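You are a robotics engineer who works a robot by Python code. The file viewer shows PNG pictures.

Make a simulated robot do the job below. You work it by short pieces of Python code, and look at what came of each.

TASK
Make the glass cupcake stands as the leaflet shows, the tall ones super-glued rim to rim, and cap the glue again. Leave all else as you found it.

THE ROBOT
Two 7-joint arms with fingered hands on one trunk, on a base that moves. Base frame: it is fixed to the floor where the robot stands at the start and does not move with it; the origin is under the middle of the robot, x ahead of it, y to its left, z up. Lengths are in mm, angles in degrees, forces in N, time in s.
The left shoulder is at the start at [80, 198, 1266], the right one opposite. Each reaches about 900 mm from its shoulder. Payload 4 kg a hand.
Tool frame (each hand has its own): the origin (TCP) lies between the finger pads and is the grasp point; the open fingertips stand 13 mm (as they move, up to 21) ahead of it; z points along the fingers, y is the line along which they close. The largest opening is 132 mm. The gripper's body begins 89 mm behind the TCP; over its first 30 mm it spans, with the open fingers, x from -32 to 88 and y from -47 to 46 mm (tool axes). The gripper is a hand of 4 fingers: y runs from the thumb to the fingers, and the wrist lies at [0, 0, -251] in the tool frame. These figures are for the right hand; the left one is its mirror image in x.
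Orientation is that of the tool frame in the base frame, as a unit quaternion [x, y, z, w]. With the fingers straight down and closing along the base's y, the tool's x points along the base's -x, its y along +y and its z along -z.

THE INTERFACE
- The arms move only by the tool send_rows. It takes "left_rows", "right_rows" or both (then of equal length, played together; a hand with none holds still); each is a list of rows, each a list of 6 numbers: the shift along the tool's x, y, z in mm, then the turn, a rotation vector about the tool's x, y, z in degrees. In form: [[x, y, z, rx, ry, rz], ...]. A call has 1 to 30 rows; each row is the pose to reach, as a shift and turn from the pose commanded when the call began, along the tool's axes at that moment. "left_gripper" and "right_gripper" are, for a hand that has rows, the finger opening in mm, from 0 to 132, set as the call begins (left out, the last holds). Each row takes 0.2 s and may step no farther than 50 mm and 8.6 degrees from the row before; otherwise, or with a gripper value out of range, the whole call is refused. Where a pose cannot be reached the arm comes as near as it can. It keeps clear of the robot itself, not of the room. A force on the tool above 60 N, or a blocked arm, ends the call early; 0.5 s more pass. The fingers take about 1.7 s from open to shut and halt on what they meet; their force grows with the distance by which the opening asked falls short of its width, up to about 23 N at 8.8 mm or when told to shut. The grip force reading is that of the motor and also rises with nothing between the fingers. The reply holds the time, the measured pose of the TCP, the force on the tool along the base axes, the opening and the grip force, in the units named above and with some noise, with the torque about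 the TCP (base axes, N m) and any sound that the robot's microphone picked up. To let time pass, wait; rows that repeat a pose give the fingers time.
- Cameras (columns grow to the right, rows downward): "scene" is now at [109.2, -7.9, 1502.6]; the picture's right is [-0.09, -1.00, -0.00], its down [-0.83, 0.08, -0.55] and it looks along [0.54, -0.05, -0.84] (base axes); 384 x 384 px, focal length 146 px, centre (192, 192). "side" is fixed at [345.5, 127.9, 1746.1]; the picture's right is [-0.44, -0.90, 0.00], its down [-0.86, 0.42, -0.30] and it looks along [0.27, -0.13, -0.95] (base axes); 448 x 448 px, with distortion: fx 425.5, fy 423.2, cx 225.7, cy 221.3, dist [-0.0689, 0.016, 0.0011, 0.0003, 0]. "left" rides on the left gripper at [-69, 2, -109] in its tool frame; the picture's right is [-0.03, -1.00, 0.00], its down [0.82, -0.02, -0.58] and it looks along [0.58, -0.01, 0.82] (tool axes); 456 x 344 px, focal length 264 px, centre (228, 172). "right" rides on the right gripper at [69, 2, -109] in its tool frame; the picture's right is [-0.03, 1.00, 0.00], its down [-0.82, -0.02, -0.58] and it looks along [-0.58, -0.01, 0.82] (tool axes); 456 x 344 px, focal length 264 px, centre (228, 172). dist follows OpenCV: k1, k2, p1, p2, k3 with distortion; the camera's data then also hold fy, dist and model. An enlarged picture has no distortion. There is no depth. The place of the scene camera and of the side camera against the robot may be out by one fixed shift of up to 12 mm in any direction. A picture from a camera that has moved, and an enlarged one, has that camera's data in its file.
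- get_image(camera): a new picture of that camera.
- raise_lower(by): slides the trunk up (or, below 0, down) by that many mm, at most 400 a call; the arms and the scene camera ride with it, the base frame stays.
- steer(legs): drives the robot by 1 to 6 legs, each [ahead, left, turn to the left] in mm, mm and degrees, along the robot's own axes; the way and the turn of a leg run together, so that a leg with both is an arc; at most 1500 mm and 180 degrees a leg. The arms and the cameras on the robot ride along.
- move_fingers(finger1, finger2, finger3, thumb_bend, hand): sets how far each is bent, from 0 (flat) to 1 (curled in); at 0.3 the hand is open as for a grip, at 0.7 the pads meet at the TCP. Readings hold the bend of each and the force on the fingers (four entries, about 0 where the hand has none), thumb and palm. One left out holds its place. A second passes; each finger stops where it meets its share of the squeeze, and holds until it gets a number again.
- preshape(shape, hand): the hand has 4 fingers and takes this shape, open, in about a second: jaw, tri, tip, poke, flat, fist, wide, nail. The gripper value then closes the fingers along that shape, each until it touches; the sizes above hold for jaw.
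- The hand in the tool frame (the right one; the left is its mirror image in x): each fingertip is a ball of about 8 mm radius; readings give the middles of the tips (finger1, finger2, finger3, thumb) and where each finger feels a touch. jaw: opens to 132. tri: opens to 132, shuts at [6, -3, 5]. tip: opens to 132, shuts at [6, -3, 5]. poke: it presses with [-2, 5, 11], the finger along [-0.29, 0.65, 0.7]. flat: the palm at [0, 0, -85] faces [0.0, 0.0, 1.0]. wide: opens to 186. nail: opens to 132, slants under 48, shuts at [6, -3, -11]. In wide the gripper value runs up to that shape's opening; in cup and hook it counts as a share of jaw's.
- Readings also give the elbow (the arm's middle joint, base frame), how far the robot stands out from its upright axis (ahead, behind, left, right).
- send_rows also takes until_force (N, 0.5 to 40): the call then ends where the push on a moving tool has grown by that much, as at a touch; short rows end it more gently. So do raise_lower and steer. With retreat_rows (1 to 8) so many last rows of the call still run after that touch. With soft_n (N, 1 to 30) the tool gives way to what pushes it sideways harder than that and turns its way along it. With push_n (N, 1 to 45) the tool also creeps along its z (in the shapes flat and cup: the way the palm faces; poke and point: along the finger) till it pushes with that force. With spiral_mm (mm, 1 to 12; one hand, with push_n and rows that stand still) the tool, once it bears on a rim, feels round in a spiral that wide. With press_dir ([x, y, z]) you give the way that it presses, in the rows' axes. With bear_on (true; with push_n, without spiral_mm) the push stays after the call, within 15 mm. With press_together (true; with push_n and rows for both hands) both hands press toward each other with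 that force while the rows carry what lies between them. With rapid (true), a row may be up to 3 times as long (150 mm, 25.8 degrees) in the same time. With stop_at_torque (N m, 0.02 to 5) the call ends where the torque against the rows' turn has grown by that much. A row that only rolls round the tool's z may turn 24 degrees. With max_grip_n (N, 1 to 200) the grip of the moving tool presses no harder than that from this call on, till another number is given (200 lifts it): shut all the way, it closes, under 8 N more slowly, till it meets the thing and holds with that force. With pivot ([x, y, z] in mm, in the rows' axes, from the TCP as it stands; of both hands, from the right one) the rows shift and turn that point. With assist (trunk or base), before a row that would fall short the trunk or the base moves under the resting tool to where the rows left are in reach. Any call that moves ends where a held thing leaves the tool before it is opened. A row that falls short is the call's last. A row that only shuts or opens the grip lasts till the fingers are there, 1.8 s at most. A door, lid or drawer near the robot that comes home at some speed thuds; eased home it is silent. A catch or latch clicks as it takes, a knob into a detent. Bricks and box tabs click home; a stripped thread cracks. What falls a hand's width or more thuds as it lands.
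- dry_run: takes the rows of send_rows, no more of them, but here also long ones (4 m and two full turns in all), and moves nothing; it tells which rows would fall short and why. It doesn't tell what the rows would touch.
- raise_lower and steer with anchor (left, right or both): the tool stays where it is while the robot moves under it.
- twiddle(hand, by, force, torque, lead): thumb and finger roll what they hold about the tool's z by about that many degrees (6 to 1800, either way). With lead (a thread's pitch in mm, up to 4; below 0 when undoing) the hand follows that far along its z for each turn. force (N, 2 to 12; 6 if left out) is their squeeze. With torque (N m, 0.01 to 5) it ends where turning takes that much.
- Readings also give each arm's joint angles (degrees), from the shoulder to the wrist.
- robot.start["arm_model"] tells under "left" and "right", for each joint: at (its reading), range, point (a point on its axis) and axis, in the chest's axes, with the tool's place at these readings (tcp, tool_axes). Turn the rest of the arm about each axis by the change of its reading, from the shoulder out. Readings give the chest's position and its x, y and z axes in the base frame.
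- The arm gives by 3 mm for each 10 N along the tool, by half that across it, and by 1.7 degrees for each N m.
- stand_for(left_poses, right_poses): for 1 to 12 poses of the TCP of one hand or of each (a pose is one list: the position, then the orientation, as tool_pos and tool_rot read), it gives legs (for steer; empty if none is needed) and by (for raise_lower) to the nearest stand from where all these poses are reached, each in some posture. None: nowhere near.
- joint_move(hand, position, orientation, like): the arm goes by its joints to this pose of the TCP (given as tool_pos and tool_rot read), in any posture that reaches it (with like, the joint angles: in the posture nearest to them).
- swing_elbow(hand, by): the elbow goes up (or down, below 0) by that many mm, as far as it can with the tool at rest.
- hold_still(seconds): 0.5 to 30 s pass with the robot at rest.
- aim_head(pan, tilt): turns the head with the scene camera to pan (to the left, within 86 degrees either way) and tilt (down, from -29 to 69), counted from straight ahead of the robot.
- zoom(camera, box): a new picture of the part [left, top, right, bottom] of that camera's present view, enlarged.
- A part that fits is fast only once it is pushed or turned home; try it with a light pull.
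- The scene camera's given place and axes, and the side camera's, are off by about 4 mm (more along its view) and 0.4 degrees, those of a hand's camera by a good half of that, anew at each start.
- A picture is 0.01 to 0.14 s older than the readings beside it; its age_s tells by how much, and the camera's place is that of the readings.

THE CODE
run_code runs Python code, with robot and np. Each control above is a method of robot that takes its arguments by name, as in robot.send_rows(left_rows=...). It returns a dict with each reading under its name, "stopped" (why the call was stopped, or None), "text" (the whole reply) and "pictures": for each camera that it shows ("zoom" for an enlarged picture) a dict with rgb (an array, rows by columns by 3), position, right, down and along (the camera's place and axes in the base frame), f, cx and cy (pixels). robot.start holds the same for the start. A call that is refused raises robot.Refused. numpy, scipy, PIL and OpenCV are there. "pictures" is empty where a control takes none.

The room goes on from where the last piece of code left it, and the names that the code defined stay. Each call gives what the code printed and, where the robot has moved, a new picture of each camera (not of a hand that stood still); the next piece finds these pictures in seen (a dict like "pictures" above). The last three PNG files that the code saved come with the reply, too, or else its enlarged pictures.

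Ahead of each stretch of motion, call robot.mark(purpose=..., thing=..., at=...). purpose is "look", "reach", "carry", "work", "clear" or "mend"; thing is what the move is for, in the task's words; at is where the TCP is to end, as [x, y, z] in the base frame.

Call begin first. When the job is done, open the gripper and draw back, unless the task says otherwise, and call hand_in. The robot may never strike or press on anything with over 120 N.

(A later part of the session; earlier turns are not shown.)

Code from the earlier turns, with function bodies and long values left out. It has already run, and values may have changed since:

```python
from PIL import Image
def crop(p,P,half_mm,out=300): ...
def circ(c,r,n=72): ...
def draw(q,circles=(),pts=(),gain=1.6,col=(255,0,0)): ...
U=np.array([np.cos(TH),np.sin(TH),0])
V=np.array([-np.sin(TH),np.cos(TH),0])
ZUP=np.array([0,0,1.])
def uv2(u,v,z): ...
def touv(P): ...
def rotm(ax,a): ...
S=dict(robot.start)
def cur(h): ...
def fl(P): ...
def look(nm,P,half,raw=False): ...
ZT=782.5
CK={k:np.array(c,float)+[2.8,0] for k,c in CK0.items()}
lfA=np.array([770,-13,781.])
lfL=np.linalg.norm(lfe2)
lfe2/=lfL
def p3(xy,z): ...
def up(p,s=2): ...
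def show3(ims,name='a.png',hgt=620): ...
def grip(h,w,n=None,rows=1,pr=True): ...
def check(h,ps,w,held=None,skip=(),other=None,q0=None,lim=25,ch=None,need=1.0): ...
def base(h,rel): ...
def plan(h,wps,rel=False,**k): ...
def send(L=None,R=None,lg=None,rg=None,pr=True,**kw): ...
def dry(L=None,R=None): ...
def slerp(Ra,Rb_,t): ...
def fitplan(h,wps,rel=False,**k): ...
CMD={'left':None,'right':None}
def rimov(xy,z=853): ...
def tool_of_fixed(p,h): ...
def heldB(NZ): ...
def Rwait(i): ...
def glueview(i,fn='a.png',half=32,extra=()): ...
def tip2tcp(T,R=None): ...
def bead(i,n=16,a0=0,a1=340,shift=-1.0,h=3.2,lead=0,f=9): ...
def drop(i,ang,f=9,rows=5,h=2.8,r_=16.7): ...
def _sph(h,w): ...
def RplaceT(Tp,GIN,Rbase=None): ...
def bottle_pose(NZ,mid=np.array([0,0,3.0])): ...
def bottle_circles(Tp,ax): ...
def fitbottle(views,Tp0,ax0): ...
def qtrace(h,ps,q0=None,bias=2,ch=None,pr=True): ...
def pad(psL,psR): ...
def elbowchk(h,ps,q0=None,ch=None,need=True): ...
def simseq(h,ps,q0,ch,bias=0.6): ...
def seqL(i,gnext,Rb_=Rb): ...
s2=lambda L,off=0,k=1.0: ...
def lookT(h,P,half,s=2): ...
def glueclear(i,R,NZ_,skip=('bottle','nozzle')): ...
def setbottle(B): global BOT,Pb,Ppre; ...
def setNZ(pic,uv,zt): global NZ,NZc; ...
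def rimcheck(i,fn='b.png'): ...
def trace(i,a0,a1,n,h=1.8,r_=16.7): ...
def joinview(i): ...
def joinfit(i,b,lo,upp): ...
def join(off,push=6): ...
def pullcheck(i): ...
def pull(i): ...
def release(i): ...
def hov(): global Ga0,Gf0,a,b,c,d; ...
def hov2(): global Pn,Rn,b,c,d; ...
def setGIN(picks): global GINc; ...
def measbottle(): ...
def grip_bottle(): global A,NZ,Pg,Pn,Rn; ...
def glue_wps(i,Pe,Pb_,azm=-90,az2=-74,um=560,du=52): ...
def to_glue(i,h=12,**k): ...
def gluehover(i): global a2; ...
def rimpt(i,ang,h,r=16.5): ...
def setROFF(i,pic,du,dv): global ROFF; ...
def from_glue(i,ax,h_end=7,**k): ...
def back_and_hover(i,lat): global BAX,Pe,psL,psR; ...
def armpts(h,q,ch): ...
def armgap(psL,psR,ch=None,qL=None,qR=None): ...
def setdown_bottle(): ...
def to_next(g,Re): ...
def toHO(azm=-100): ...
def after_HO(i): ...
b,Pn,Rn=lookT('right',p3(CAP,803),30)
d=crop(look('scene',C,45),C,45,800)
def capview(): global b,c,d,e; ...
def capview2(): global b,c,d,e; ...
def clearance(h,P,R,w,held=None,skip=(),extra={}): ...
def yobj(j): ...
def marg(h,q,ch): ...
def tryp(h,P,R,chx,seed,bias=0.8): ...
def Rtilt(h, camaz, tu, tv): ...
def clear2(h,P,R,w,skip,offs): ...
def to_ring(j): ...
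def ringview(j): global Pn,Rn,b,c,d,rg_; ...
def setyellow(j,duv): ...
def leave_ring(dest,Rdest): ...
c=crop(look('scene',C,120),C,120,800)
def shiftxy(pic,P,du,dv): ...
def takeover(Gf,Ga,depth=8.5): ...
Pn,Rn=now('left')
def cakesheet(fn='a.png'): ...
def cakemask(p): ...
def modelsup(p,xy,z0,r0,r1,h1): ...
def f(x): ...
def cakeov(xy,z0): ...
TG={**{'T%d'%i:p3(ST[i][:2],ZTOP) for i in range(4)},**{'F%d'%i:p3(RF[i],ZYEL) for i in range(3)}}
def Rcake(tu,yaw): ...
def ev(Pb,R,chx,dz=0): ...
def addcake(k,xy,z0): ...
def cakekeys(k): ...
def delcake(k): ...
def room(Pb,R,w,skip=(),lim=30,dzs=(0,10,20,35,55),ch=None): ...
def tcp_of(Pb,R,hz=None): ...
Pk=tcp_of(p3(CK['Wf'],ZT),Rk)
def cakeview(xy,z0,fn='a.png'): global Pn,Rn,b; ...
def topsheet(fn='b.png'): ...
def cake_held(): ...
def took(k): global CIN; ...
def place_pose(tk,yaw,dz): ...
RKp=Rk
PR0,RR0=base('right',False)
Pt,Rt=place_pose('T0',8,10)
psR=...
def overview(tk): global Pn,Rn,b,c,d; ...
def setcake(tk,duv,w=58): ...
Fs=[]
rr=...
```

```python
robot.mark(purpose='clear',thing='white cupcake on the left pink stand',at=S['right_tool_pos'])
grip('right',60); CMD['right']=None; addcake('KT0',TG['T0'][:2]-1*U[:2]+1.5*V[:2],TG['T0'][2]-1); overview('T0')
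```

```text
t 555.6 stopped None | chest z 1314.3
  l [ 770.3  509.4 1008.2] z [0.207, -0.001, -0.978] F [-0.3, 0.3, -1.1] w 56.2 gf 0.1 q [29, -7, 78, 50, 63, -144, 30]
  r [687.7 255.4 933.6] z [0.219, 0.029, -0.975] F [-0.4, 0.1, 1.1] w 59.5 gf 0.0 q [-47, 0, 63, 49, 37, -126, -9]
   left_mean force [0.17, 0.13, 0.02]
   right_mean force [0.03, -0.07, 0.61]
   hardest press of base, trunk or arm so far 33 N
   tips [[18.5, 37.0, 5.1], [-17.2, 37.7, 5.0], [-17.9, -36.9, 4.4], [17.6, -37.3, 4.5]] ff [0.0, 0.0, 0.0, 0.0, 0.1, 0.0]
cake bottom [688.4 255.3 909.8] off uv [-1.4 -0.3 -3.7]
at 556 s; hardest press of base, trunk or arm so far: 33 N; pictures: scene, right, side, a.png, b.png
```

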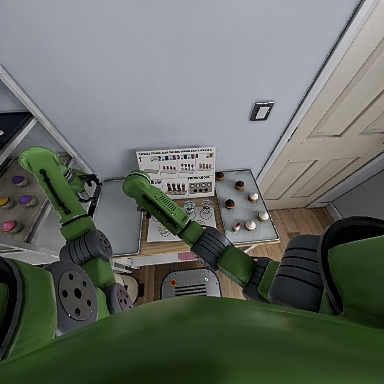

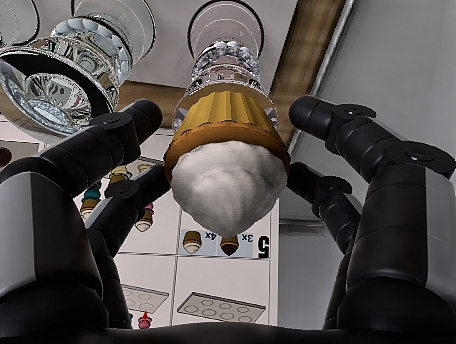

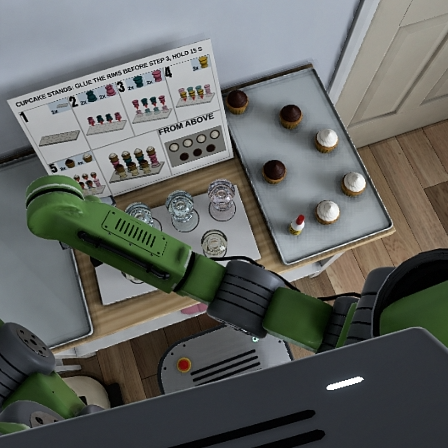

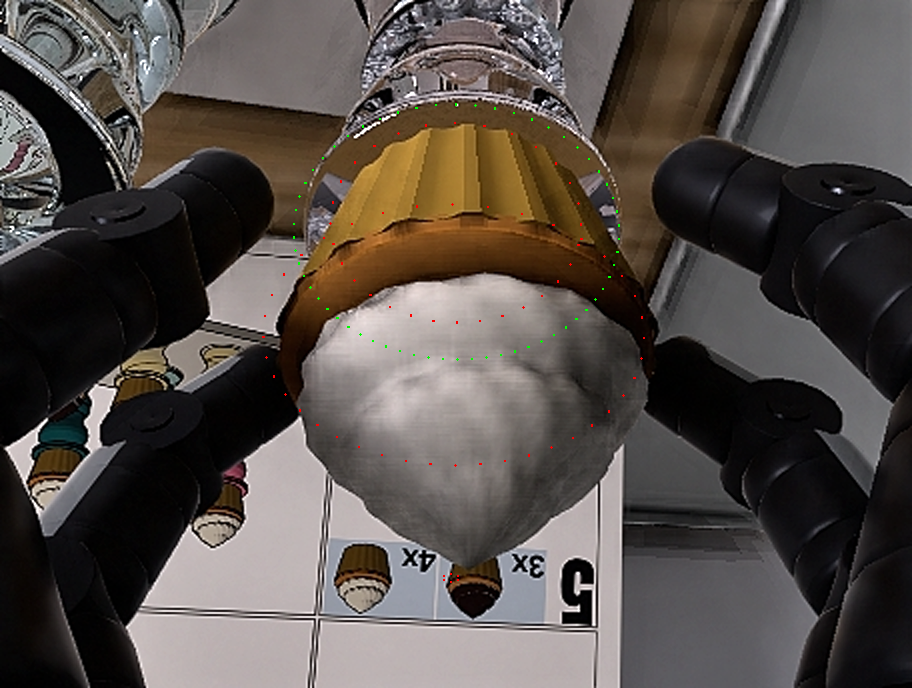

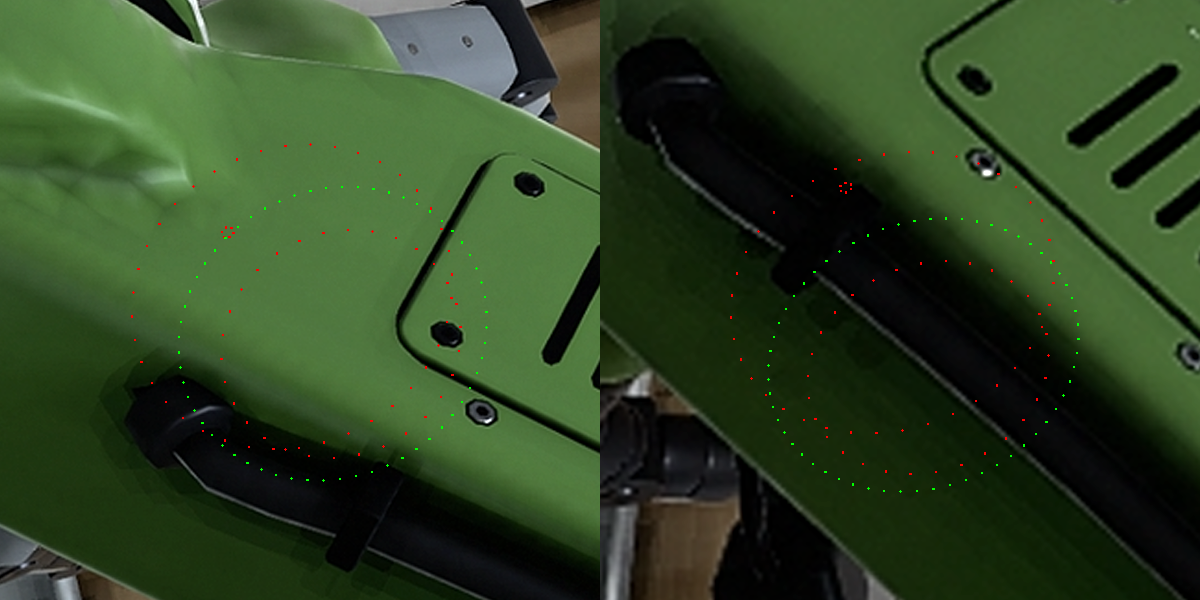

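```python
def to_cake(k,Rk,mids,w=60,up_=82,need=2,go=False):
    global Pk,RKp,psR
    CMD['right']=CMD.get('right'); PR0,RR0=base('right',False); Pk=tcp_of(p3(CK[k],ZT),Rk); RKp=Rk; n=len(mids)
    wps=[(PR0+[0,0,30],RR0,12),(PR0+[0,0,up_],RR0,24)]+[(P_,slerp(RR0,Rk,(i+1)/(n+0.5)),42) for i,P_ in enumerate(mids)]+[(Pk+[0,0,95]-6*U,Rk,38),(Pk+[0,0,35],Rk,22),(Pk,Rk,14)]
    psR=fitplan('right',wps); check('right',psR,w,need=need,lim=22); Q,m=elbowchk('right',psR); return psR
def grab(k,w=60):
    robot.mark(purpose='reach',thing=('white' if k[0]=='W' else 'chocolate')+' cupcake',at=fl(Pk))
    r=send(R=psR,rg=w); assert not r['stopped']; print('err',touv(cur('right')[0]-Pk))
    assert np.linalg.norm(cur('right')[0]-Pk)<4
    grip('right',0,5,rows=5); cakeview(CK[k],ZT); took(k)
psR=to_cake('Wm',Rcake(8,-8),[uv2(690,200,1022),uv2(712,-60,985)])
t=dry(R=psR)
```

```text
right cmd [688.3 256.  932. ] meas-cmd [-0.6 -0.6  1.6] rot [0.02, 0.27, -0.08]
 check right 27 rows; ik (0.0, 0.0, 26) q [  28.5    3.1   43.    50.5   37.5 -108.1  -75.6] {'table': (8.5, 26, 10), 'Wm': (3.9, 24, 0), 'Wm_t': (13.8, 23, 5), 'T1': (18.2, 0, 10), 'T1f': (14.3, 0, 10), 'T0': (12.1, 0, 10), 'T0f': (8.7, 0, 10), 'Wm_b': (7.0, 26, 15), 'Wm_m': (7.4, 24, 0), 'KT0': (2.8, 1, 15), 'KT0_b': (5.8, 0, 15), 'KT0_m': (6.3, 2, 15), 'KT0_t': (12.8, 3, 15), 'KT0_p': (20.0, 5, 15)}
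    right minJ2 -21 at 12; trunk margin 14 at 14 [25.0, 193.0, -159.0] |J6|min 111 end [29, 6, 35, 57, 39, -111, -74]
 dry: every row is in reach
at 556 s; hardest press of base, trunk or arm so far: 33 N; pictures: scene, side
```

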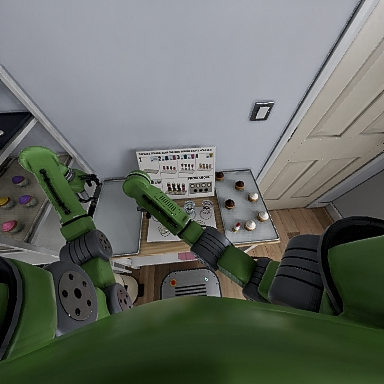

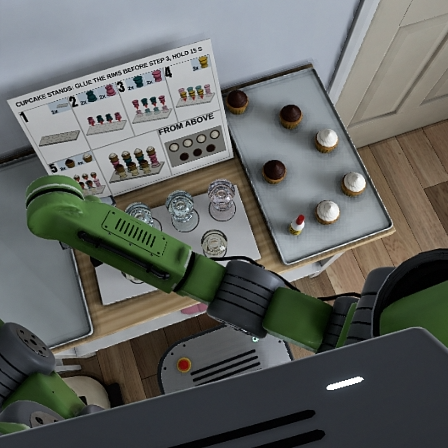

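```python
check('right',psR,66,need=4,lim=15)
grab('Wm',66)
```

```text
check right 27 rows; ik (0.0, 0.0, 26) q [  28.5    3.1   43.    50.5   37.5 -108.1  -75.6] {'table': (8.5, 26, 10), 'Wm': (6.7, 26, 0), 'T1f': (11.8, 0, 10), 'T0': (14.3, 0, 10), 'T0f': (10.7, 0, 10), 'Wm_b': (9.8, 26, 10), 'Wm_m': (10.2, 24, 0), 'KT0': (5.5, 1, 15), 'KT0_b': (8.5, 0, 15), 'KT0_m': (9.0, 2, 15)}
t 562.1 stopped None | chest z 1315.1
  l [ 769.7  507.2 1009.7] z [0.207, -0.001, -0.978] F [-0.3, -0.3, 0.7] w 56.2 gf 0.1 q [29, -7, 78, 50, 63, -144, 30]
  r [ 693.8 -316.1  807.6] z [0.137, -0.02, -0.99] F [-0.2, 0.4, -0.3] w 65.9 gf 0.0 q [28, 2, 44, 50, 37, -108, -76]
   hardest press of base, trunk or arm so far 33 N
err [-0.1 -0.1  1.1]
t 564.3 stopped None | chest z 1315.1
  l [ 769.7  507.1 1009.7] z [0.207, -0.001, -0.978] F [-0.4, 0.5, 0.0] w 56.2 gf 0.1 q [29, -7, 78, 50, 63, -144, 30]
  r [ 693.7 -316.2  807.4] z [0.135, -0.02, -0.991] F [0.1, 0.8, 1.4] w 35.6 gf 5.0 q [28, 2, 44, 50, 37, -108, -76]
   left_mean force [-0.02, 0.16, 0.05]
   right_mean force [-0.03, 0.02, 0.12]
   right_touch [[14.7, 19.4, 4.7], [-16.0, 18.3, 4.6], [-16.0, -21.0, 4.6], [15.6, -21.0, 4.7]]
   hardest press of base, trunk or arm so far 33 N
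   tips [[18.3, 25.5, 5.1], [-18.0, 25.2, 5.6], [-17.9, -25.0, 4.9], [17.7, -26.4, 4.7]] ff [3.7, 4.0, 3.9, 0.1, 3.8, 0.0]
 CIN [ 2.7 -0.2 24.8] by cameras [ 2.6  0.2 24.8] h 19.869528438876955
at 564 s; hardest press of base, trunk or arm so far: 33 N; pictures: scene, right, side, a.png
```

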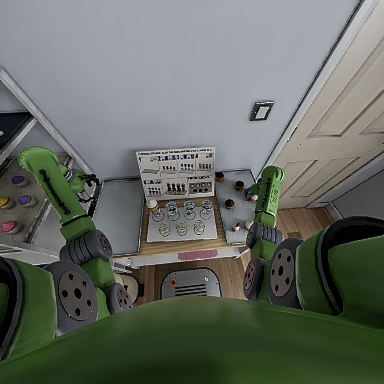

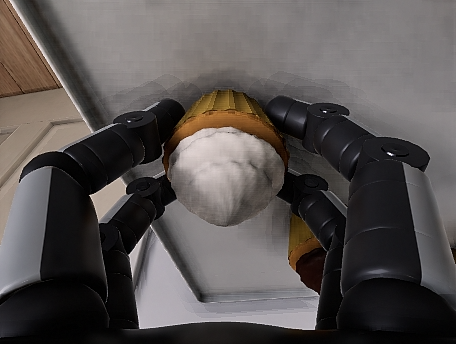

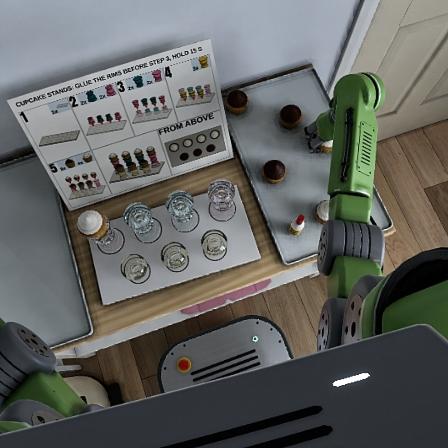

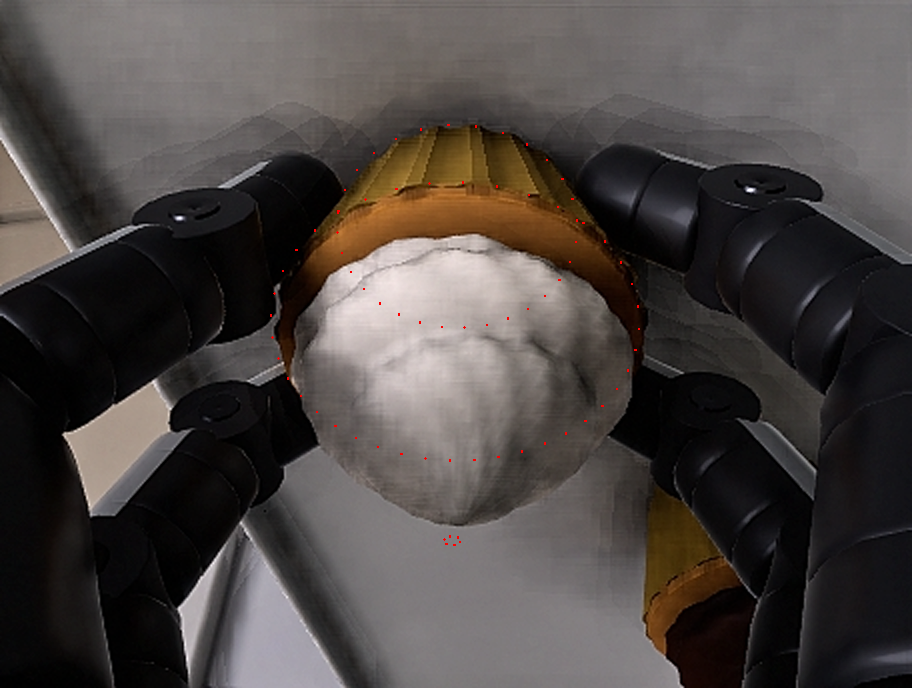

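```python
def fitcake(xy,z0,show=None):
    P=p3(xy,z0+33); ps_=[crop(look(nm,P,55),P,48,340) for nm in('side','scene')]; return ps_
def placedsheet(keys,fn='c.png'):
    rows=[]
    for nm in('side','scene'):
        ims=[]
        for k in keys:
            P=TG[k]+[0,0,22]; p=crop(look(nm,P,62),P,56,340); y=dict(p); y['rgb']=draw(p,cakeov(TG[k][:2],TG[k][2]),gain=1.3); ims.append(draw(y,[circ(TG[k]-[0,0,0.7],28.8,50)],gain=1,col=(0,255,0)))
        rows.append(np.hstack(ims))
    Image.fromarray(np.vstack(rows)).save(fn)
placedsheet(['T0'])
def carry_plan(tk,yaw,mids,lift=100,app=(-25,5),need=4):
    global psR,Pt,Rt
    PR0,RR0=base('right',False); Pt,Rt=place_pose(tk,yaw,9); n=len(mids)
    psR=fitplan('right',[(PR0+[0,0,22],RR0,9),(PR0+[0,0,lift]-8*U,RR0,25)]+[(P_,slerp(RR0,Rt,(i+1)/(n+0.7)),38) for i,P_ in enumerate(mids)]+[(Pt+[0,0,36]+app[0]*V+app[1]*U,Rt,34),(Pt+[0,0,16],Rt,16),(Pt,Rt,10)])
    check('right',psR[1:],38,held=cake_held(),need=need,lim=24); Q,m=elbowchk('right',psR)
    print('release:',end=''); check('right',[(Pt+[0,0,dz],Rt) for dz in(-11,0,15,30,50)],60,q0=Q[-1],need=None,lim=15)
def carry(tk):
    robot.mark(purpose='carry',thing=('white' if tk[0]=='T' else 'chocolate')+' cupcake, to its stand',at=fl(Pt-[0,0,9]))
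    r=send(R=psR); assert not r['stopped']; overview(tk)
carry_plan('T1',8,[uv2(715,-60,975),uv2(690,120,982)])
carry('T1')
```

```text
check right 23 rows; ik (0.0, 0.0, 22) q [ -37.3  -13.6   78.1   48.2   45.5 -135.2   -3.7] {'table': (8.0, 0, 28), 'T1': (8.0, 22, 27), 'T1f': (8.0, 22, 27), 'KT0': (17.1, 22, 6), 'KT0_m': (16.0, 22, 6), 'KT0_t': (21.2, 21, 6), 'KT0_p': (23.4, 22, 7)}
    right minJ2 -23 at 13; trunk margin 12 at 10 [29.0, 189.0, -160.0] |J6|min 108 end [-37, -14, 80, 46, 44, -134, -5]
release: check right 5 rows; ik (0.0, 0.0, 4) q [ -37.3  -12.7   87.1   42.5   51.2 -143.3    1.8] {'T1': (14.3, 0, 10), 'T1f': (11.2, 0, 10), 'KT0': (4.6, 0, 6), 'KT0_m': (6.8, 0, 6), 'KT0_t': (12.6, 0, 7)}
t 569.8 stopped None | chest z 1311.4
  l [ 770.4  508.8 1008.1] z [0.207, -0.001, -0.978] F [0.5, 0.8, -0.3] w 56.2 gf 0.1 q [29, -7, 79, 50, 63, -144, 30]
  r [675.1 169.2 947.5] z [0.132, -0.005, -0.991] F [0.4, 0.0, 0.1] w 36.3 gf 4.7 q [-37, -15, 82, 44, 44, -134, -4]
   right_touch [[14.7, 20.6, 4.1], [-15.8, 18.9, 2.9], [-16.0, -19.8, 3.5], [15.1, -20.6, 4.3]]
   hardest press of base, trunk or arm so far 33 N
cake bottom [675.6 168.9 922.6] off uv [-0.1  0.1  9.1]
at 570 s; hardest press of base, trunk or arm so far: 33 N; pictures: scene, right, side, c.png, a.png, b.png
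```

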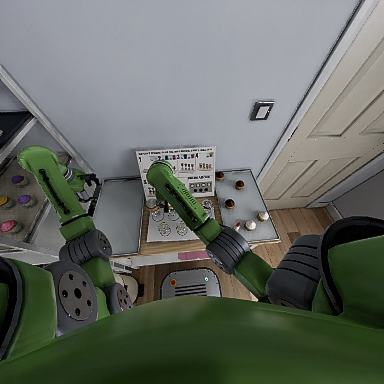

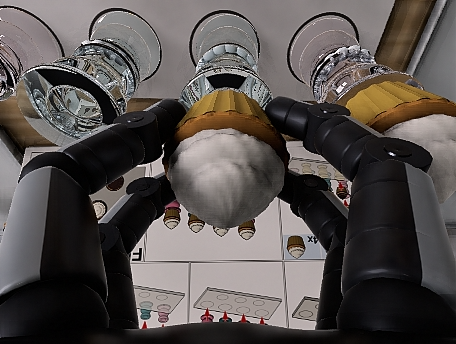

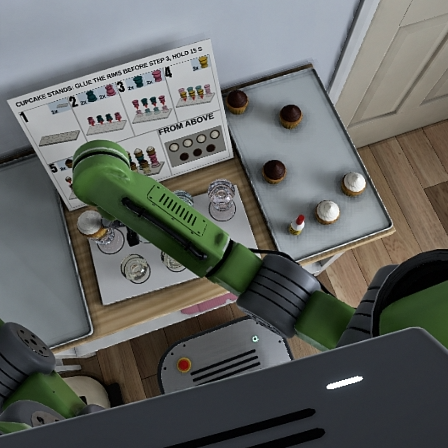

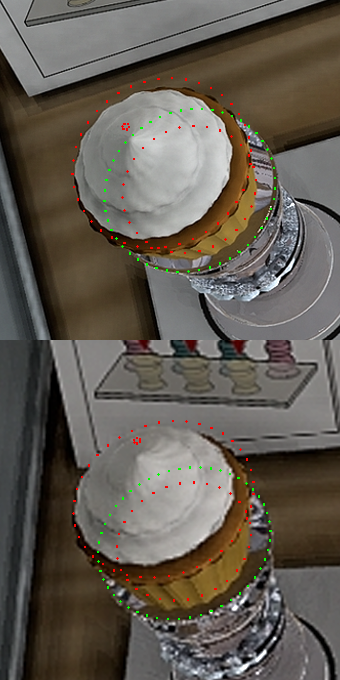

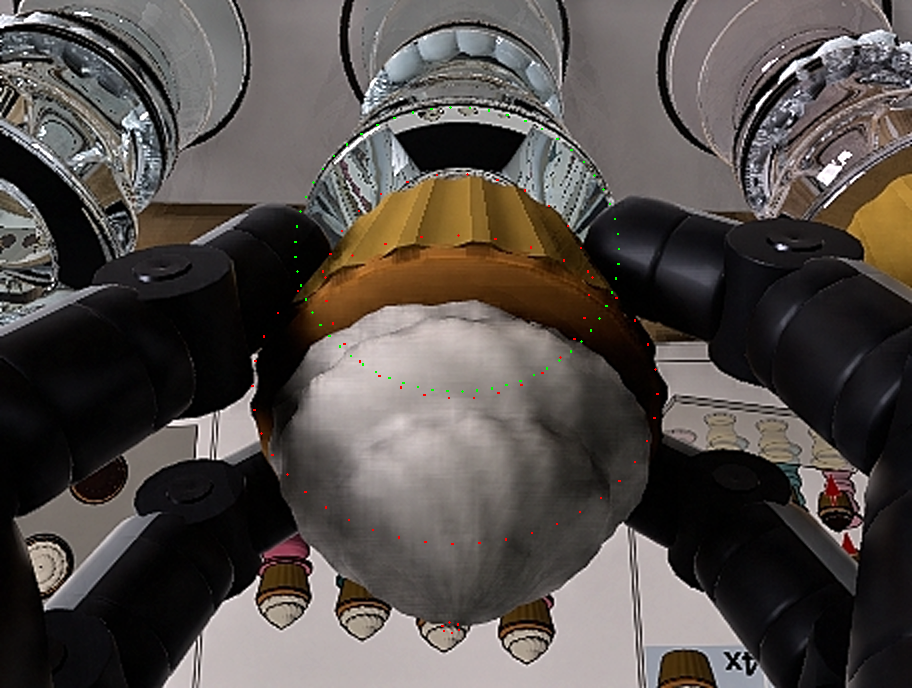

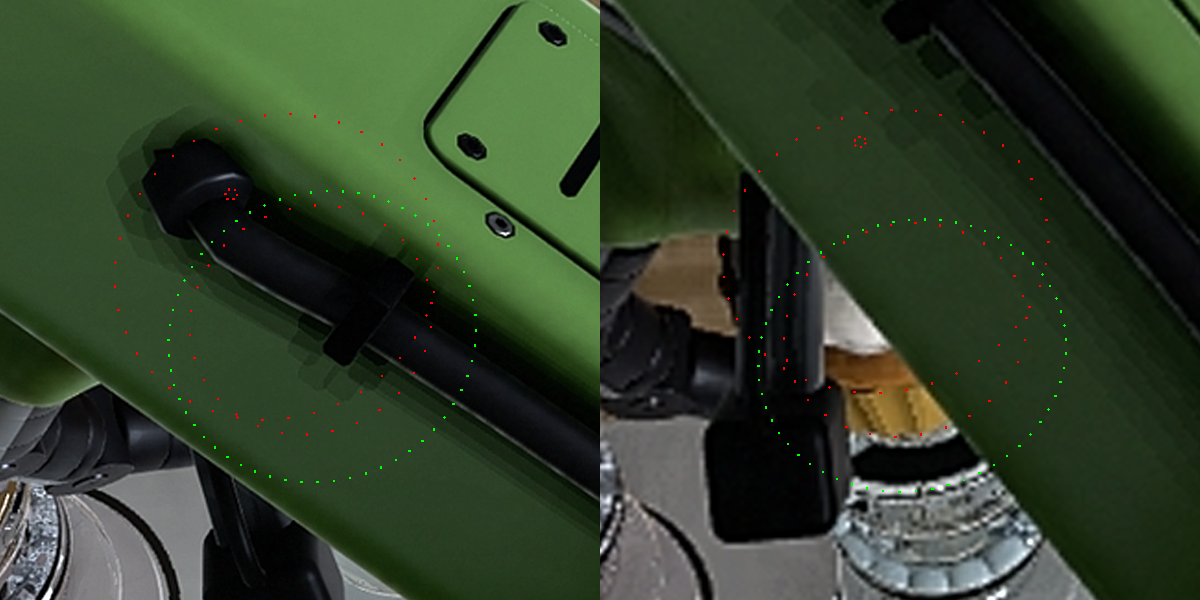

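```python
def setcake(tk,duv,w=58):
    P0,R0=base('right',False); Pt=P0+duv[0]*U+duv[1]*V; Pc,Rc=cur('right'); dz=(Pc+Rc@CIN[0])[2]-TG[tk][2]
    robot.mark(purpose='carry',thing=('white' if tk[0]=='T' else 'chocolate')+' cupcake, set down on its stand',at=fl(Pt-[0,0,dz]))
    r=send(R=plan('right',[(Pt-[0,0,dz-3],R0,4),(Pt-[0,0,dz+4.5],R0,2)],W=1),until_force=1.6)
    Pc,Rc=cur('right'); o=touv(Pc+Rc@CIN[0]-TG[tk]); print('bottom off',o); assert -5.5<o[2]<0.6 and (r['stopped'] or o[2]<-2.5)
    robot.mark(purpose='clear',thing='cupcake on its stand',at=S['right_tool_pos'])
    grip('right',w); CMD['right']=None; addcake('K'+tk,TG[tk][:2]+o[0]*U[:2]+o[1]*V[:2],TG[tk][2]-1); overview(tk)
setcake('T1',(0.8,-0.8),57)
```

```text
t 572.2 stopped None | chest z 1311.4
  l [ 770.5  508.9 1008. ] z [0.207, -0.001, -0.978] F [0.3, -0.4, 0.6] w 56.2 gf 0.0 q [29, -7, 79, 50, 63, -144, 30]
  r [675.3 168.8 934.4] z [0.132, -0.005, -0.991] F [0.3, 0.6, -1.6] w 36.9 gf 5.3 q [-37, -15, 80, 45, 43, -132, -6]
   right_touch [[15.2, 21.0, 4.2], [-15.6, 19.1, 3.8], [-16.5, -20.8, 3.5], [14.9, -20.2, 3.7]]
   hardest press of base, trunk or arm so far 33 N
bottom off [ 0.2 -0.2 -4. ]
t 573.5 stopped None | chest z 1311.4
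  l [ 770.4  508.8 1008. ] z [0.207, -0.001, -0.978] F [-0.4, 0.3, -0.2] w 56.2 gf 0.1 q [29, -7, 79, 50, 63, -144, 30]
  r [675.3 168.7 934.6] z [0.132, -0.005, -0.991] F [-0.3, -0.5, 0.1] w 56.2 gf 0.2 q [-37, -15, 80, 45, 43, -132, -6]
   left_mean force [0.25, -0.05, 0.28]
   right_mean force [-0.01, 0.17, -0.28]
   hardest press of base, trunk or arm so far 33 N
   tips [[17.6, 35.6, 4.8], [-17.9, 35.9, 4.8], [-18.3, -35.8, 5.0], [19.4, -36.1, 5.2]] ff [0.0, 0.0, 0.0, 0.0, 0.0, 0.1]
cake bottom [675.8 168.4 909.7] off uv [ 0.2 -0.3 -3.8]
at 574 s; hardest press of base, trunk or arm so far: 33 N; pictures: scene, right, side, a.png, b.png
```

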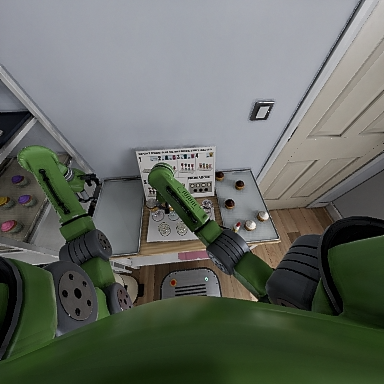

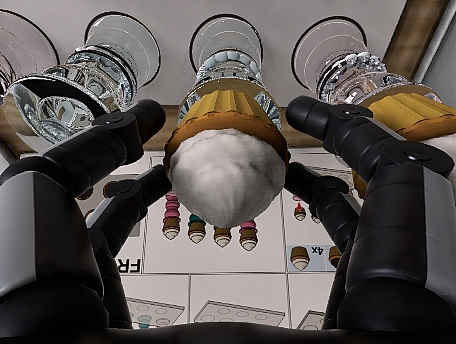

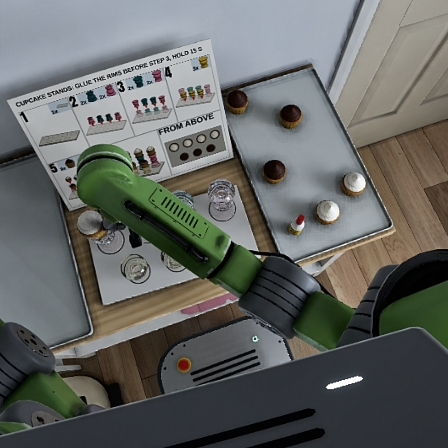

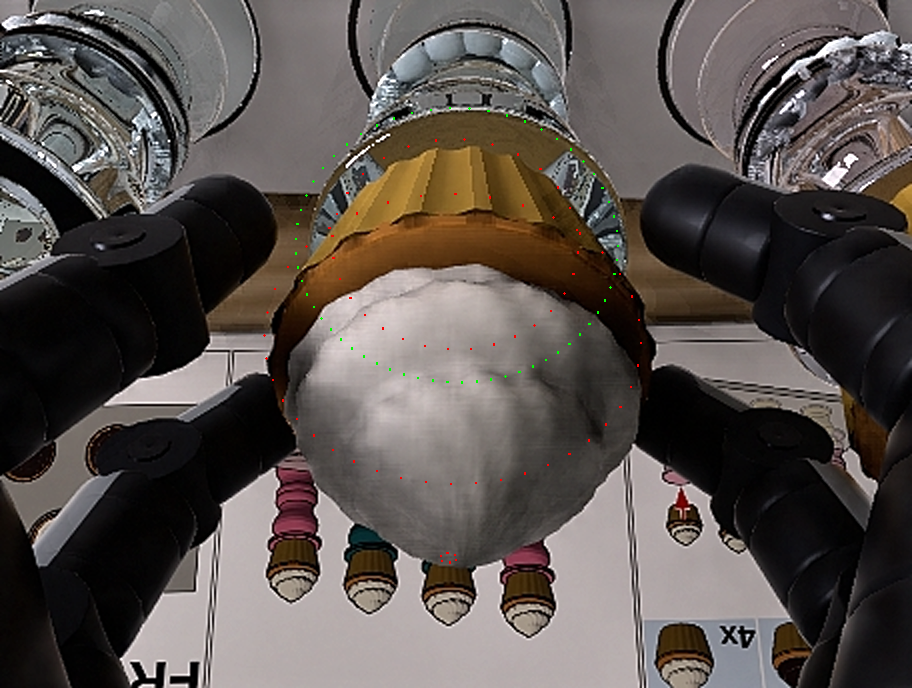

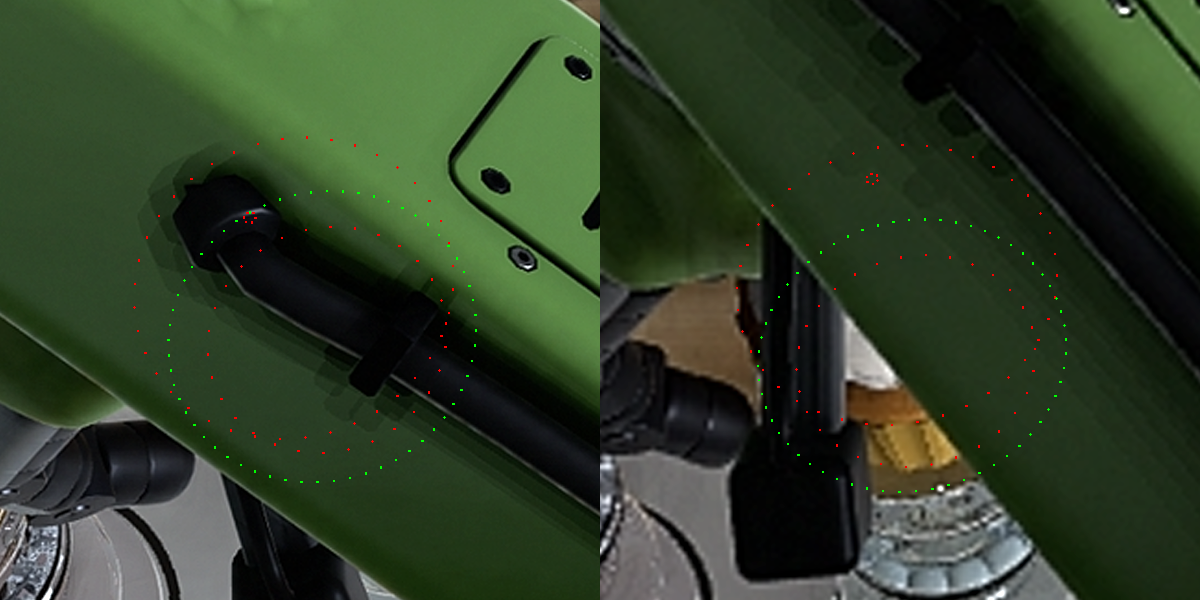

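```python
def to_cake(k,Rk,mids,w=60,up_=82,need=2,w0=None,app=(-6,0)):
    global Pk,RKp,psR
    PR0,RR0=base('right',False); Pk=tcp_of(p3(CK[k],ZT),Rk); RKp=Rk; n=len(mids)
    wps=[(PR0+[0,0,30],RR0,11),(PR0+[0,0,up_],RR0,24)]+[(P_,slerp(RR0,Rk,min(1,(i+1)/(n+0.0))),42) for i,P_ in enumerate(mids)]+[(Pk+[0,0,90]+app[0]*U+app[1]*V,Rk,36),(Pk+[0,0,35],Rk,20),(Pk,Rk,13)]
    psR=fitplan('right',wps); check('right',psR,w,need=need,lim=24); Q,m=elbowchk('right',psR); return psR
for yaw,tu,tv in((30,15,0),(30,15,-3),(35,16,0)):
    print(yaw,tu,tv); psR=to_cake('Cf',rotm(ZUP,np.radians(yaw))@Rtilt('right',180,tu,tv),[uv2(700,60,1018),uv2(760,-125,985)],w=58,need=None,app=(-8,-16))
for yaw in(-30,-15,0):
    print('F0 yaw',yaw,end=''); room(TG['F0'],Rcake(15,30+yaw),60,skip=())
```

```text
30 15 0
   right cmd [675.4 168.1 934.1] meas-cmd [-0.1  0.6  0.5] rot [-0.15, 0.24, -0.25]
 check right 27 rows; ik (0.0, 0.0, 26) q [   9.2   43.2    8.8   32.5   35.2  -86.7 -105.7] {'table': (6.3, 26, 10), 'lips': (6.1, 26, 5), 'leaflet': (13.5, 20, 7), 'Cf': (2.8, 26, 5), 'Cf_t': (12.7, 23, 5), 'Cf_p': (20.8, 21, 5), 'T2': (23.8, 0, 10), 'T2f': (20.0, 0, 10), 'T1': (13.4, 0, 15), 'T1f': (10.5, 0, 15), 'T0f': (22.2, 0, 15), 'Cf_b': (6.0, 26, 15), 'Cf_m': (6.3, 24, 5), 'KT0': (6.2, 0, 6), 'KT0_b': (19.5, 0, 16), 'KT0_m': (8.5, 0, 6), 'KT0_t': (13.7, 0, 7), 'KT0_p': (17.6, 0, 7), 'KT1': (2.7, 2, 15), 'KT1_b': (5.7, 0, 15), 'KT1_m': (6.2, 2, 15), 'KT1_t': (12.7, 3, 15), 'KT1_p': (21.3, 6, 15)}
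    right minJ2 -24 at 9; trunk margin 16 at 11 [21.0, 197.0, -157.0] |J6|min 86 end [9, 43, 11, 30, 35, -86, -106]
30 15 -3
 check right 27 rows; ik (0.0, 0.0, 26) q [  10.2   48.6    4.1   29.3   37.7  -86.3 -108.1] {'table': (4.4, 26, 10), 'lips': (7.4, 26, 15), 'wall': (23.8, 26, 1), 'leaflet': (15.5, 20, 7), 'Cf': (2.5, 26, 5), 'Cf_t': (12.4, 23, 5), 'Cf_p': (20.6, 22, 5), 'T2': (23.8, 0, 10), 'T2f': (20.0, 0, 10), 'T1': (13.4, 0, 15), 'T1f': (10.5, 0, 15), 'T0f': (22.2, 0, 15), 'Cf_b': (5.8, 26, 10), 'Cf_m': (6.0, 24, 5), 'KT0': (6.2, 0, 6), 'KT0_b': (19.5, 0, 16), 'KT0_m': (8.5, 0, 6), 'KT0_t': (13.7, 0, 7), 'KT0_p': (17.6, 0, 7), 'KT1': (2.7, 2, 15), 'KT1_b': (5.7, 0, 15), 'KT1_m': (6.2, 2, 15), 'KT1_t': (12.7, 3, 15), 'KT1_p': (21.5, 6, 15)}
    right minJ2 -24 at 9; trunk margin 15 at 11 [22.0, 196.0, -158.0] |J6|min 86 end [10, 48, 6, 27, 37, -86, -109]
35 16 0
 check right 27 rows; ik (0.0, 0.0, 26) q [   9.9   44.     7.7   32.5   37.1  -86.7 -111.8] {'table': (6.0, 26, 10), 'lips': (6.4, 26, 5), 'wall': (22.4, 26, 1), 'leaflet': (13.7, 20, 7), 'Cf': (2.7, 25, 5), 'Cf_t': (12.6, 23, 5), 'Cf_p': (20.9, 22, 5), 'T2': (23.8, 0, 10), 'T2f': (20.0, 0, 10), 'T1': (13.4, 0, 15), 'T1f': (10.5, 0, 15), 'T0f': (22.2, 0, 15), 'Cf_b': (6.0, 26, 15), 'Cf_m': (6.2, 24, 5), 'KT0': (6.2, 0, 6), 'KT0_b': (19.5, 0, 16), 'KT0_m': (8.5, 0, 6), 'KT0_t': (13.7, 0, 7), 'KT0_p': (17.6, 0, 7), 'KT1': (2.7, 2, 15), 'KT1_b': (5.7, 0, 15), 'KT1_m': (6.2, 2, 15), 'KT1_t': (12.7, 3, 15), 'KT1_p': (21.3, 6, 15)}
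    right minJ2 -25 at 9; trunk margin 15 at 11 [20.0, 197.0, -157.0] |J6|min 86 end [10, 43, 10, 31, 37, -86, -112]
F0 yaw -30   e0 m78 check right 5 rows; ik (0.0, 0.0, 4) q [ -54.   -23.3   70.3   68.7   37.8 -135.1   10.1] {'F1': (22.9, 0, 10), 'F1f': (19.2, 0, 10), 'F0': (13.7, 0, 15), 'F0f': (10.7, 0, 15)}
F0 yaw -15   e0 m78 check right 5 rows; ik (0.0, 0.0, 4) q [ -52.1  -24.5   67.8   74.    39.5 -132.7   -7.3] {'T1': (28.1, 0, 1), 'T1f': (23.6, 1, 1), 'F1': (18.5, 0, 10), 'F1f': (15.0, 0, 10), 'F0': (14.0, 0, 15), 'F0f': (10.9, 0, 15), 'KT1': (23.1, 3, 1), 'KT1_b': (26.1, 2, 1), 'KT1_m': (26.6, 4, 1)}
F0 yaw 0   e0 m75 check right 5 rows; ik (0.0, 0.0, 4) q [ -49.6  -25.1   65.8   77.8   42.6 -131.2  -24.3] {'T1': (18.9, 0, 1), 'T1f': (14.4, 1, 1), 'F1': (18.4, 0, 10), 'F1f': (14.9, 0, 10), 'F0': (14.2, 0, 15), 'F0f': (11.1, 0, 15), 'KT1': (14.0, 3, 1), 'KT1_b': (17.0, 2, 1), 'KT1_m': (17.5, 4, 1), 'KT1_t': (24.3, 4, 1)}
at 574 s; hardest press of base, trunk or arm so far: 33 N; pictures: scene, side
```

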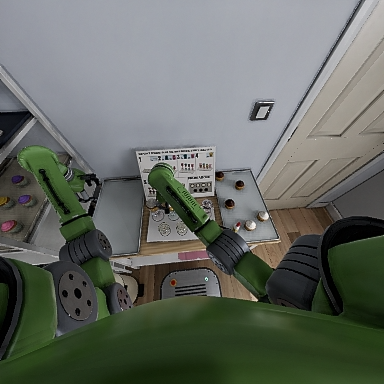

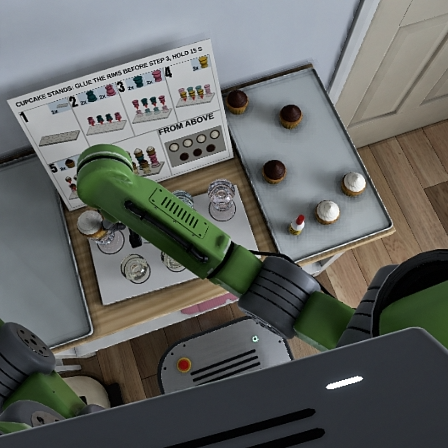

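```python
edge=np.array([lfA+t*lfe2 for t in np.linspace(0,lfL,40)]); print(touv(edge[0]),touv(edge[-1]))
lip=np.array([uv2(u,-30,792) for u in np.linspace(700,950,40)])
P=uv2(850,-40,880)
ims=[draw(up(look(nm,P,150),2),[edge,lip],gain=1.3) for nm in('side','scene')]
Image.fromarray(ims[0]).save('a.png'); Image.fromarray(ims[1]).save('b.png')
```

```text
[766.8  71.6 781. ] [ 915.9   88.  1042. ]
at 574 s; hardest press of base, trunk or arm so far: 33 N; pictures: a.png, b.png
```

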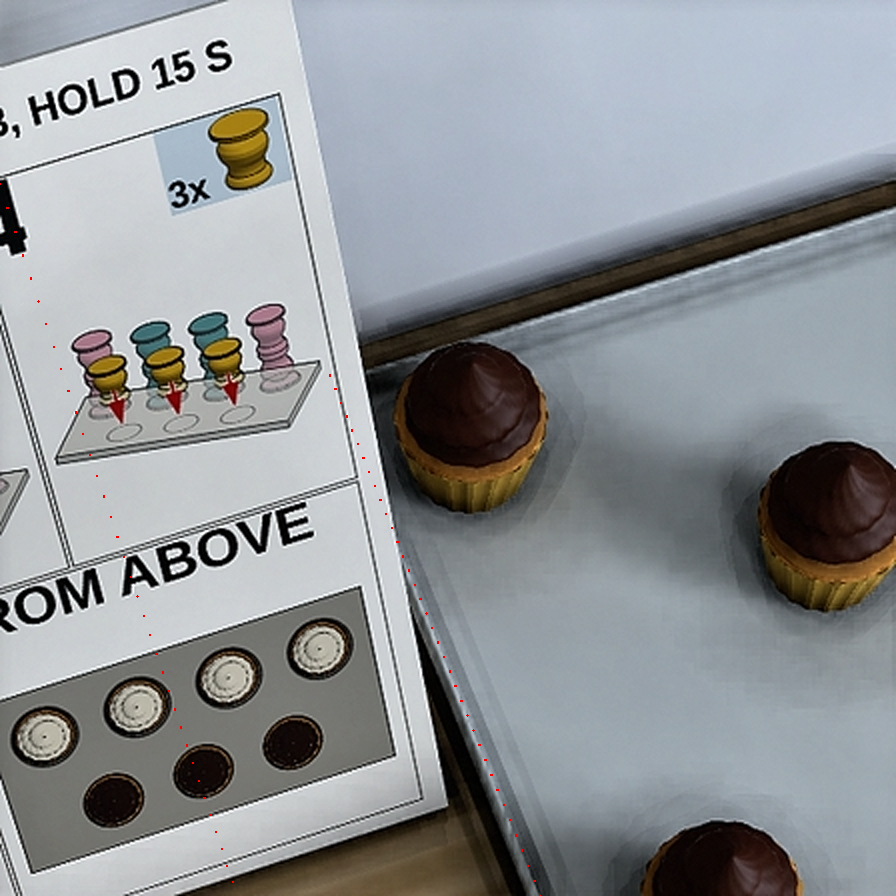

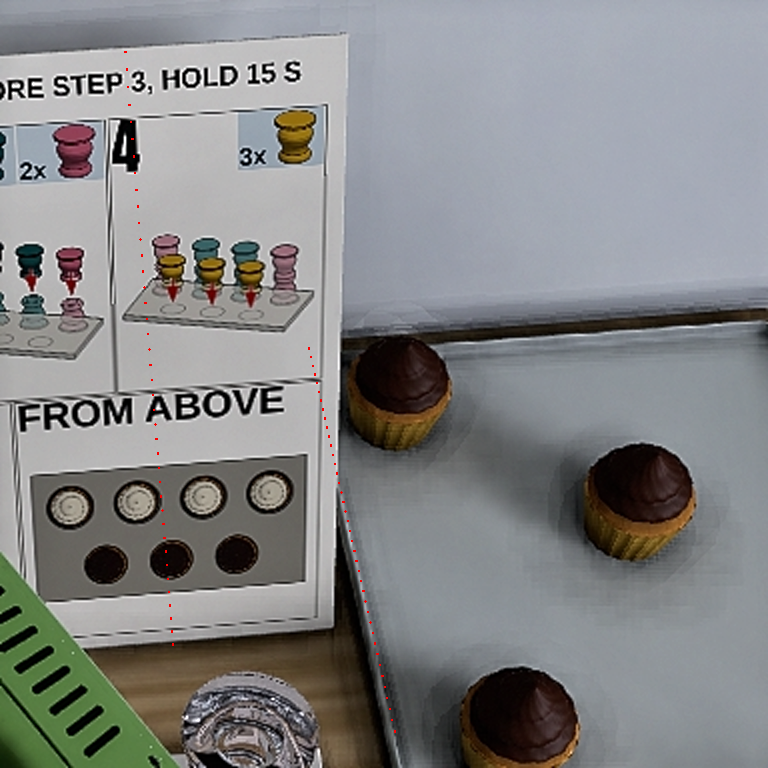

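```python
edge=np.array([uv2(*(lfA+t*lfe2)) for t in np.linspace(0,lfL,40)])
ims=[draw(up(look(nm,P,170),2),[edge,lip],gain=1.3) for nm in('side','scene')]
Image.fromarray(ims[0]).save('a.png'); Image.fromarray(ims[1]).save('b.png')
```

```text
at 574 s; hardest press of base, trunk or arm so far: 33 N; pictures: a.png, b.png
```

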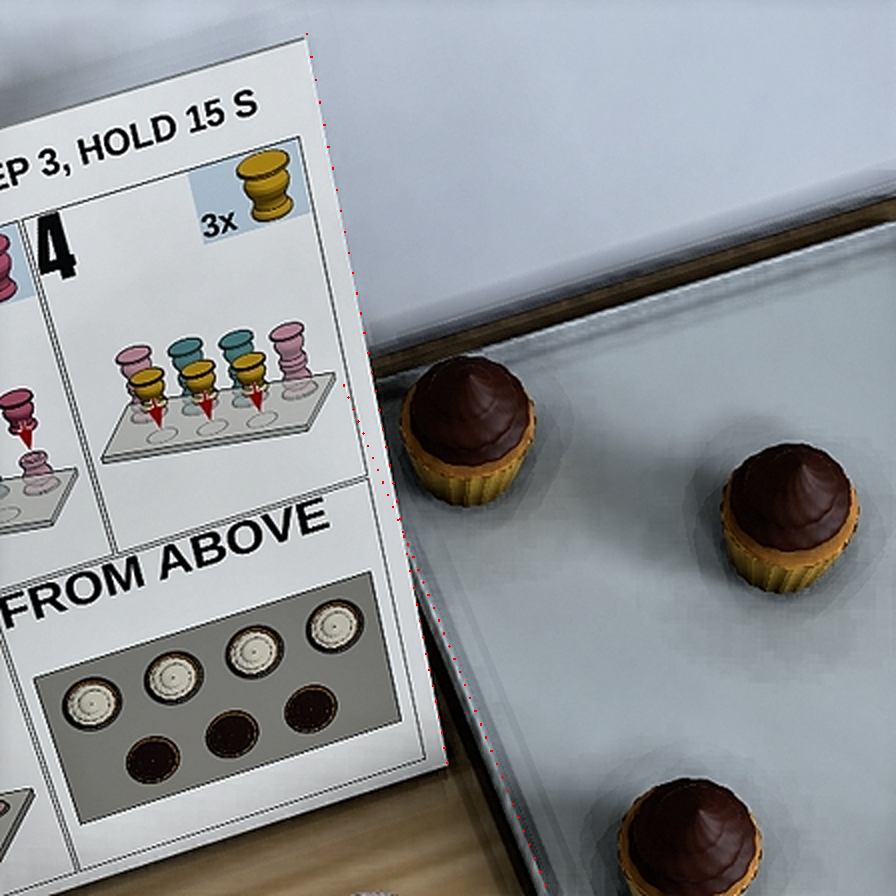

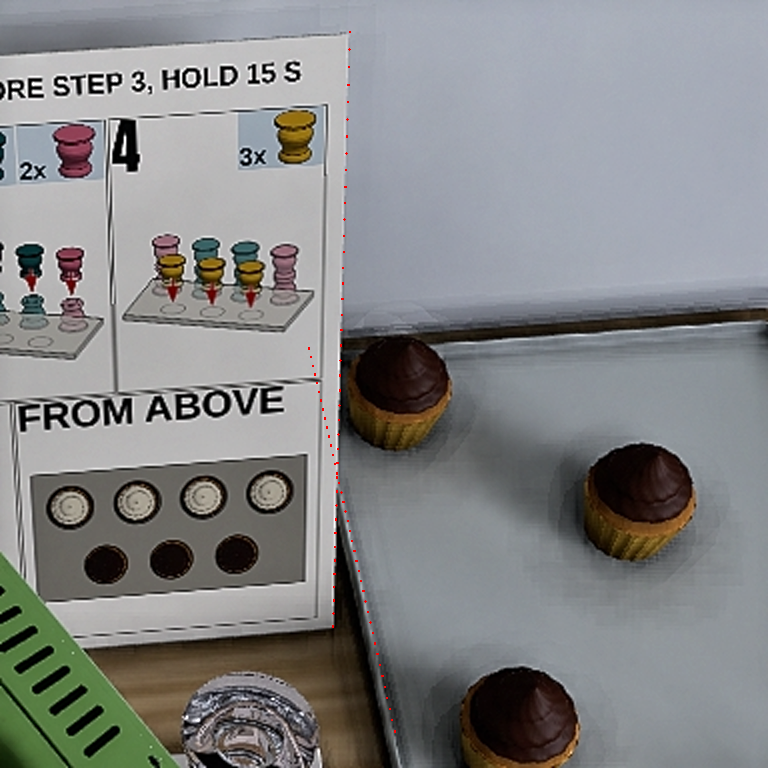

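```python
Rk=rotm(ZUP,np.radians(30))@Rtilt('right',180,15,-1.5); RKp=Rk; Pk=tcp_of(p3(CK['Cf'],ZT),Rk,20)
PR0,RR0=base('right',False)
psR=fitplan('right',[(PR0+[0,0,30],RR0,11),(PR0+[0,0,82],RR0,24),(uv2(700,60,1018),slerp(RR0,Rk,0.5),42),(uv2(760,-135,985),Rk,42),(Pk+[0,0,98]-10*U-30*V,Rk,34),(Pk+[0,0,58]-3*V,Rk,16)])
check('right',psR,58,need=2,lim=24); elbowchk('right',psR)
robot.mark(purpose='reach',thing='far chocolate cupcake',at=fl(Pk))
r=send(R=psR,rg=58); cakeview(CK['Cf'],ZT); placedsheet(['T0','T1'],'b.png')
```

```text
check right 24 rows; ik (0.0, 0.0, 23) q [  10.    39.1   19.3   35.5   41.8 -100.2  -99.4] {'leaflet': (17.2, 21, 7), 'Cf_t': (19.8, 23, 15), 'Cf_p': (22.6, 23, 15), 'T2': (23.9, 0, 10), 'T2f': (20.1, 0, 10), 'T1': (13.5, 0, 15), 'T1f': (10.6, 0, 15), 'T0f': (22.2, 0, 15), 'KT0': (6.3, 0, 6), 'KT0_b': (19.6, 0, 16), 'KT0_m': (8.5, 0, 6), 'KT0_t': (13.8, 0, 7), 'KT0_p': (17.6, 0, 7), 'KT1': (2.7, 1, 15), 'KT1_b': (5.7, 0, 15), 'KT1_m': (6.2, 2, 15), 'KT1_t': (12.7, 3, 15), 'KT1_p': (21.8, 6, 15)}
    right minJ2 -24 at 8; trunk margin 15 at 11 [24.0, 195.0, -159.0] |J6|min 100 end [10, 39, 20, 35, 42, -100, -100]
t 579.0 stopped None | chest z 1311.9
  l [ 771.   508.3 1009. ] z [0.207, -0.001, -0.978] F [0.7, 0.3, -0.2] w 56.2 gf 0.1 q [29, -7, 79, 50, 63, -144, 30]
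  r [ 889.3 -172.9  866.1] z [0.212, 0.149, -0.966] F [0.0, -0.4, 0.3] w 58.0 gf 0.1 q [10, 36, 26, 31, 41, -99, -100]
   hardest press of base, trunk or arm so far 33 N
at 579 s; hardest press of base, trunk or arm so far: 33 N; pictures: scene, right, side, a.png, b.png
```

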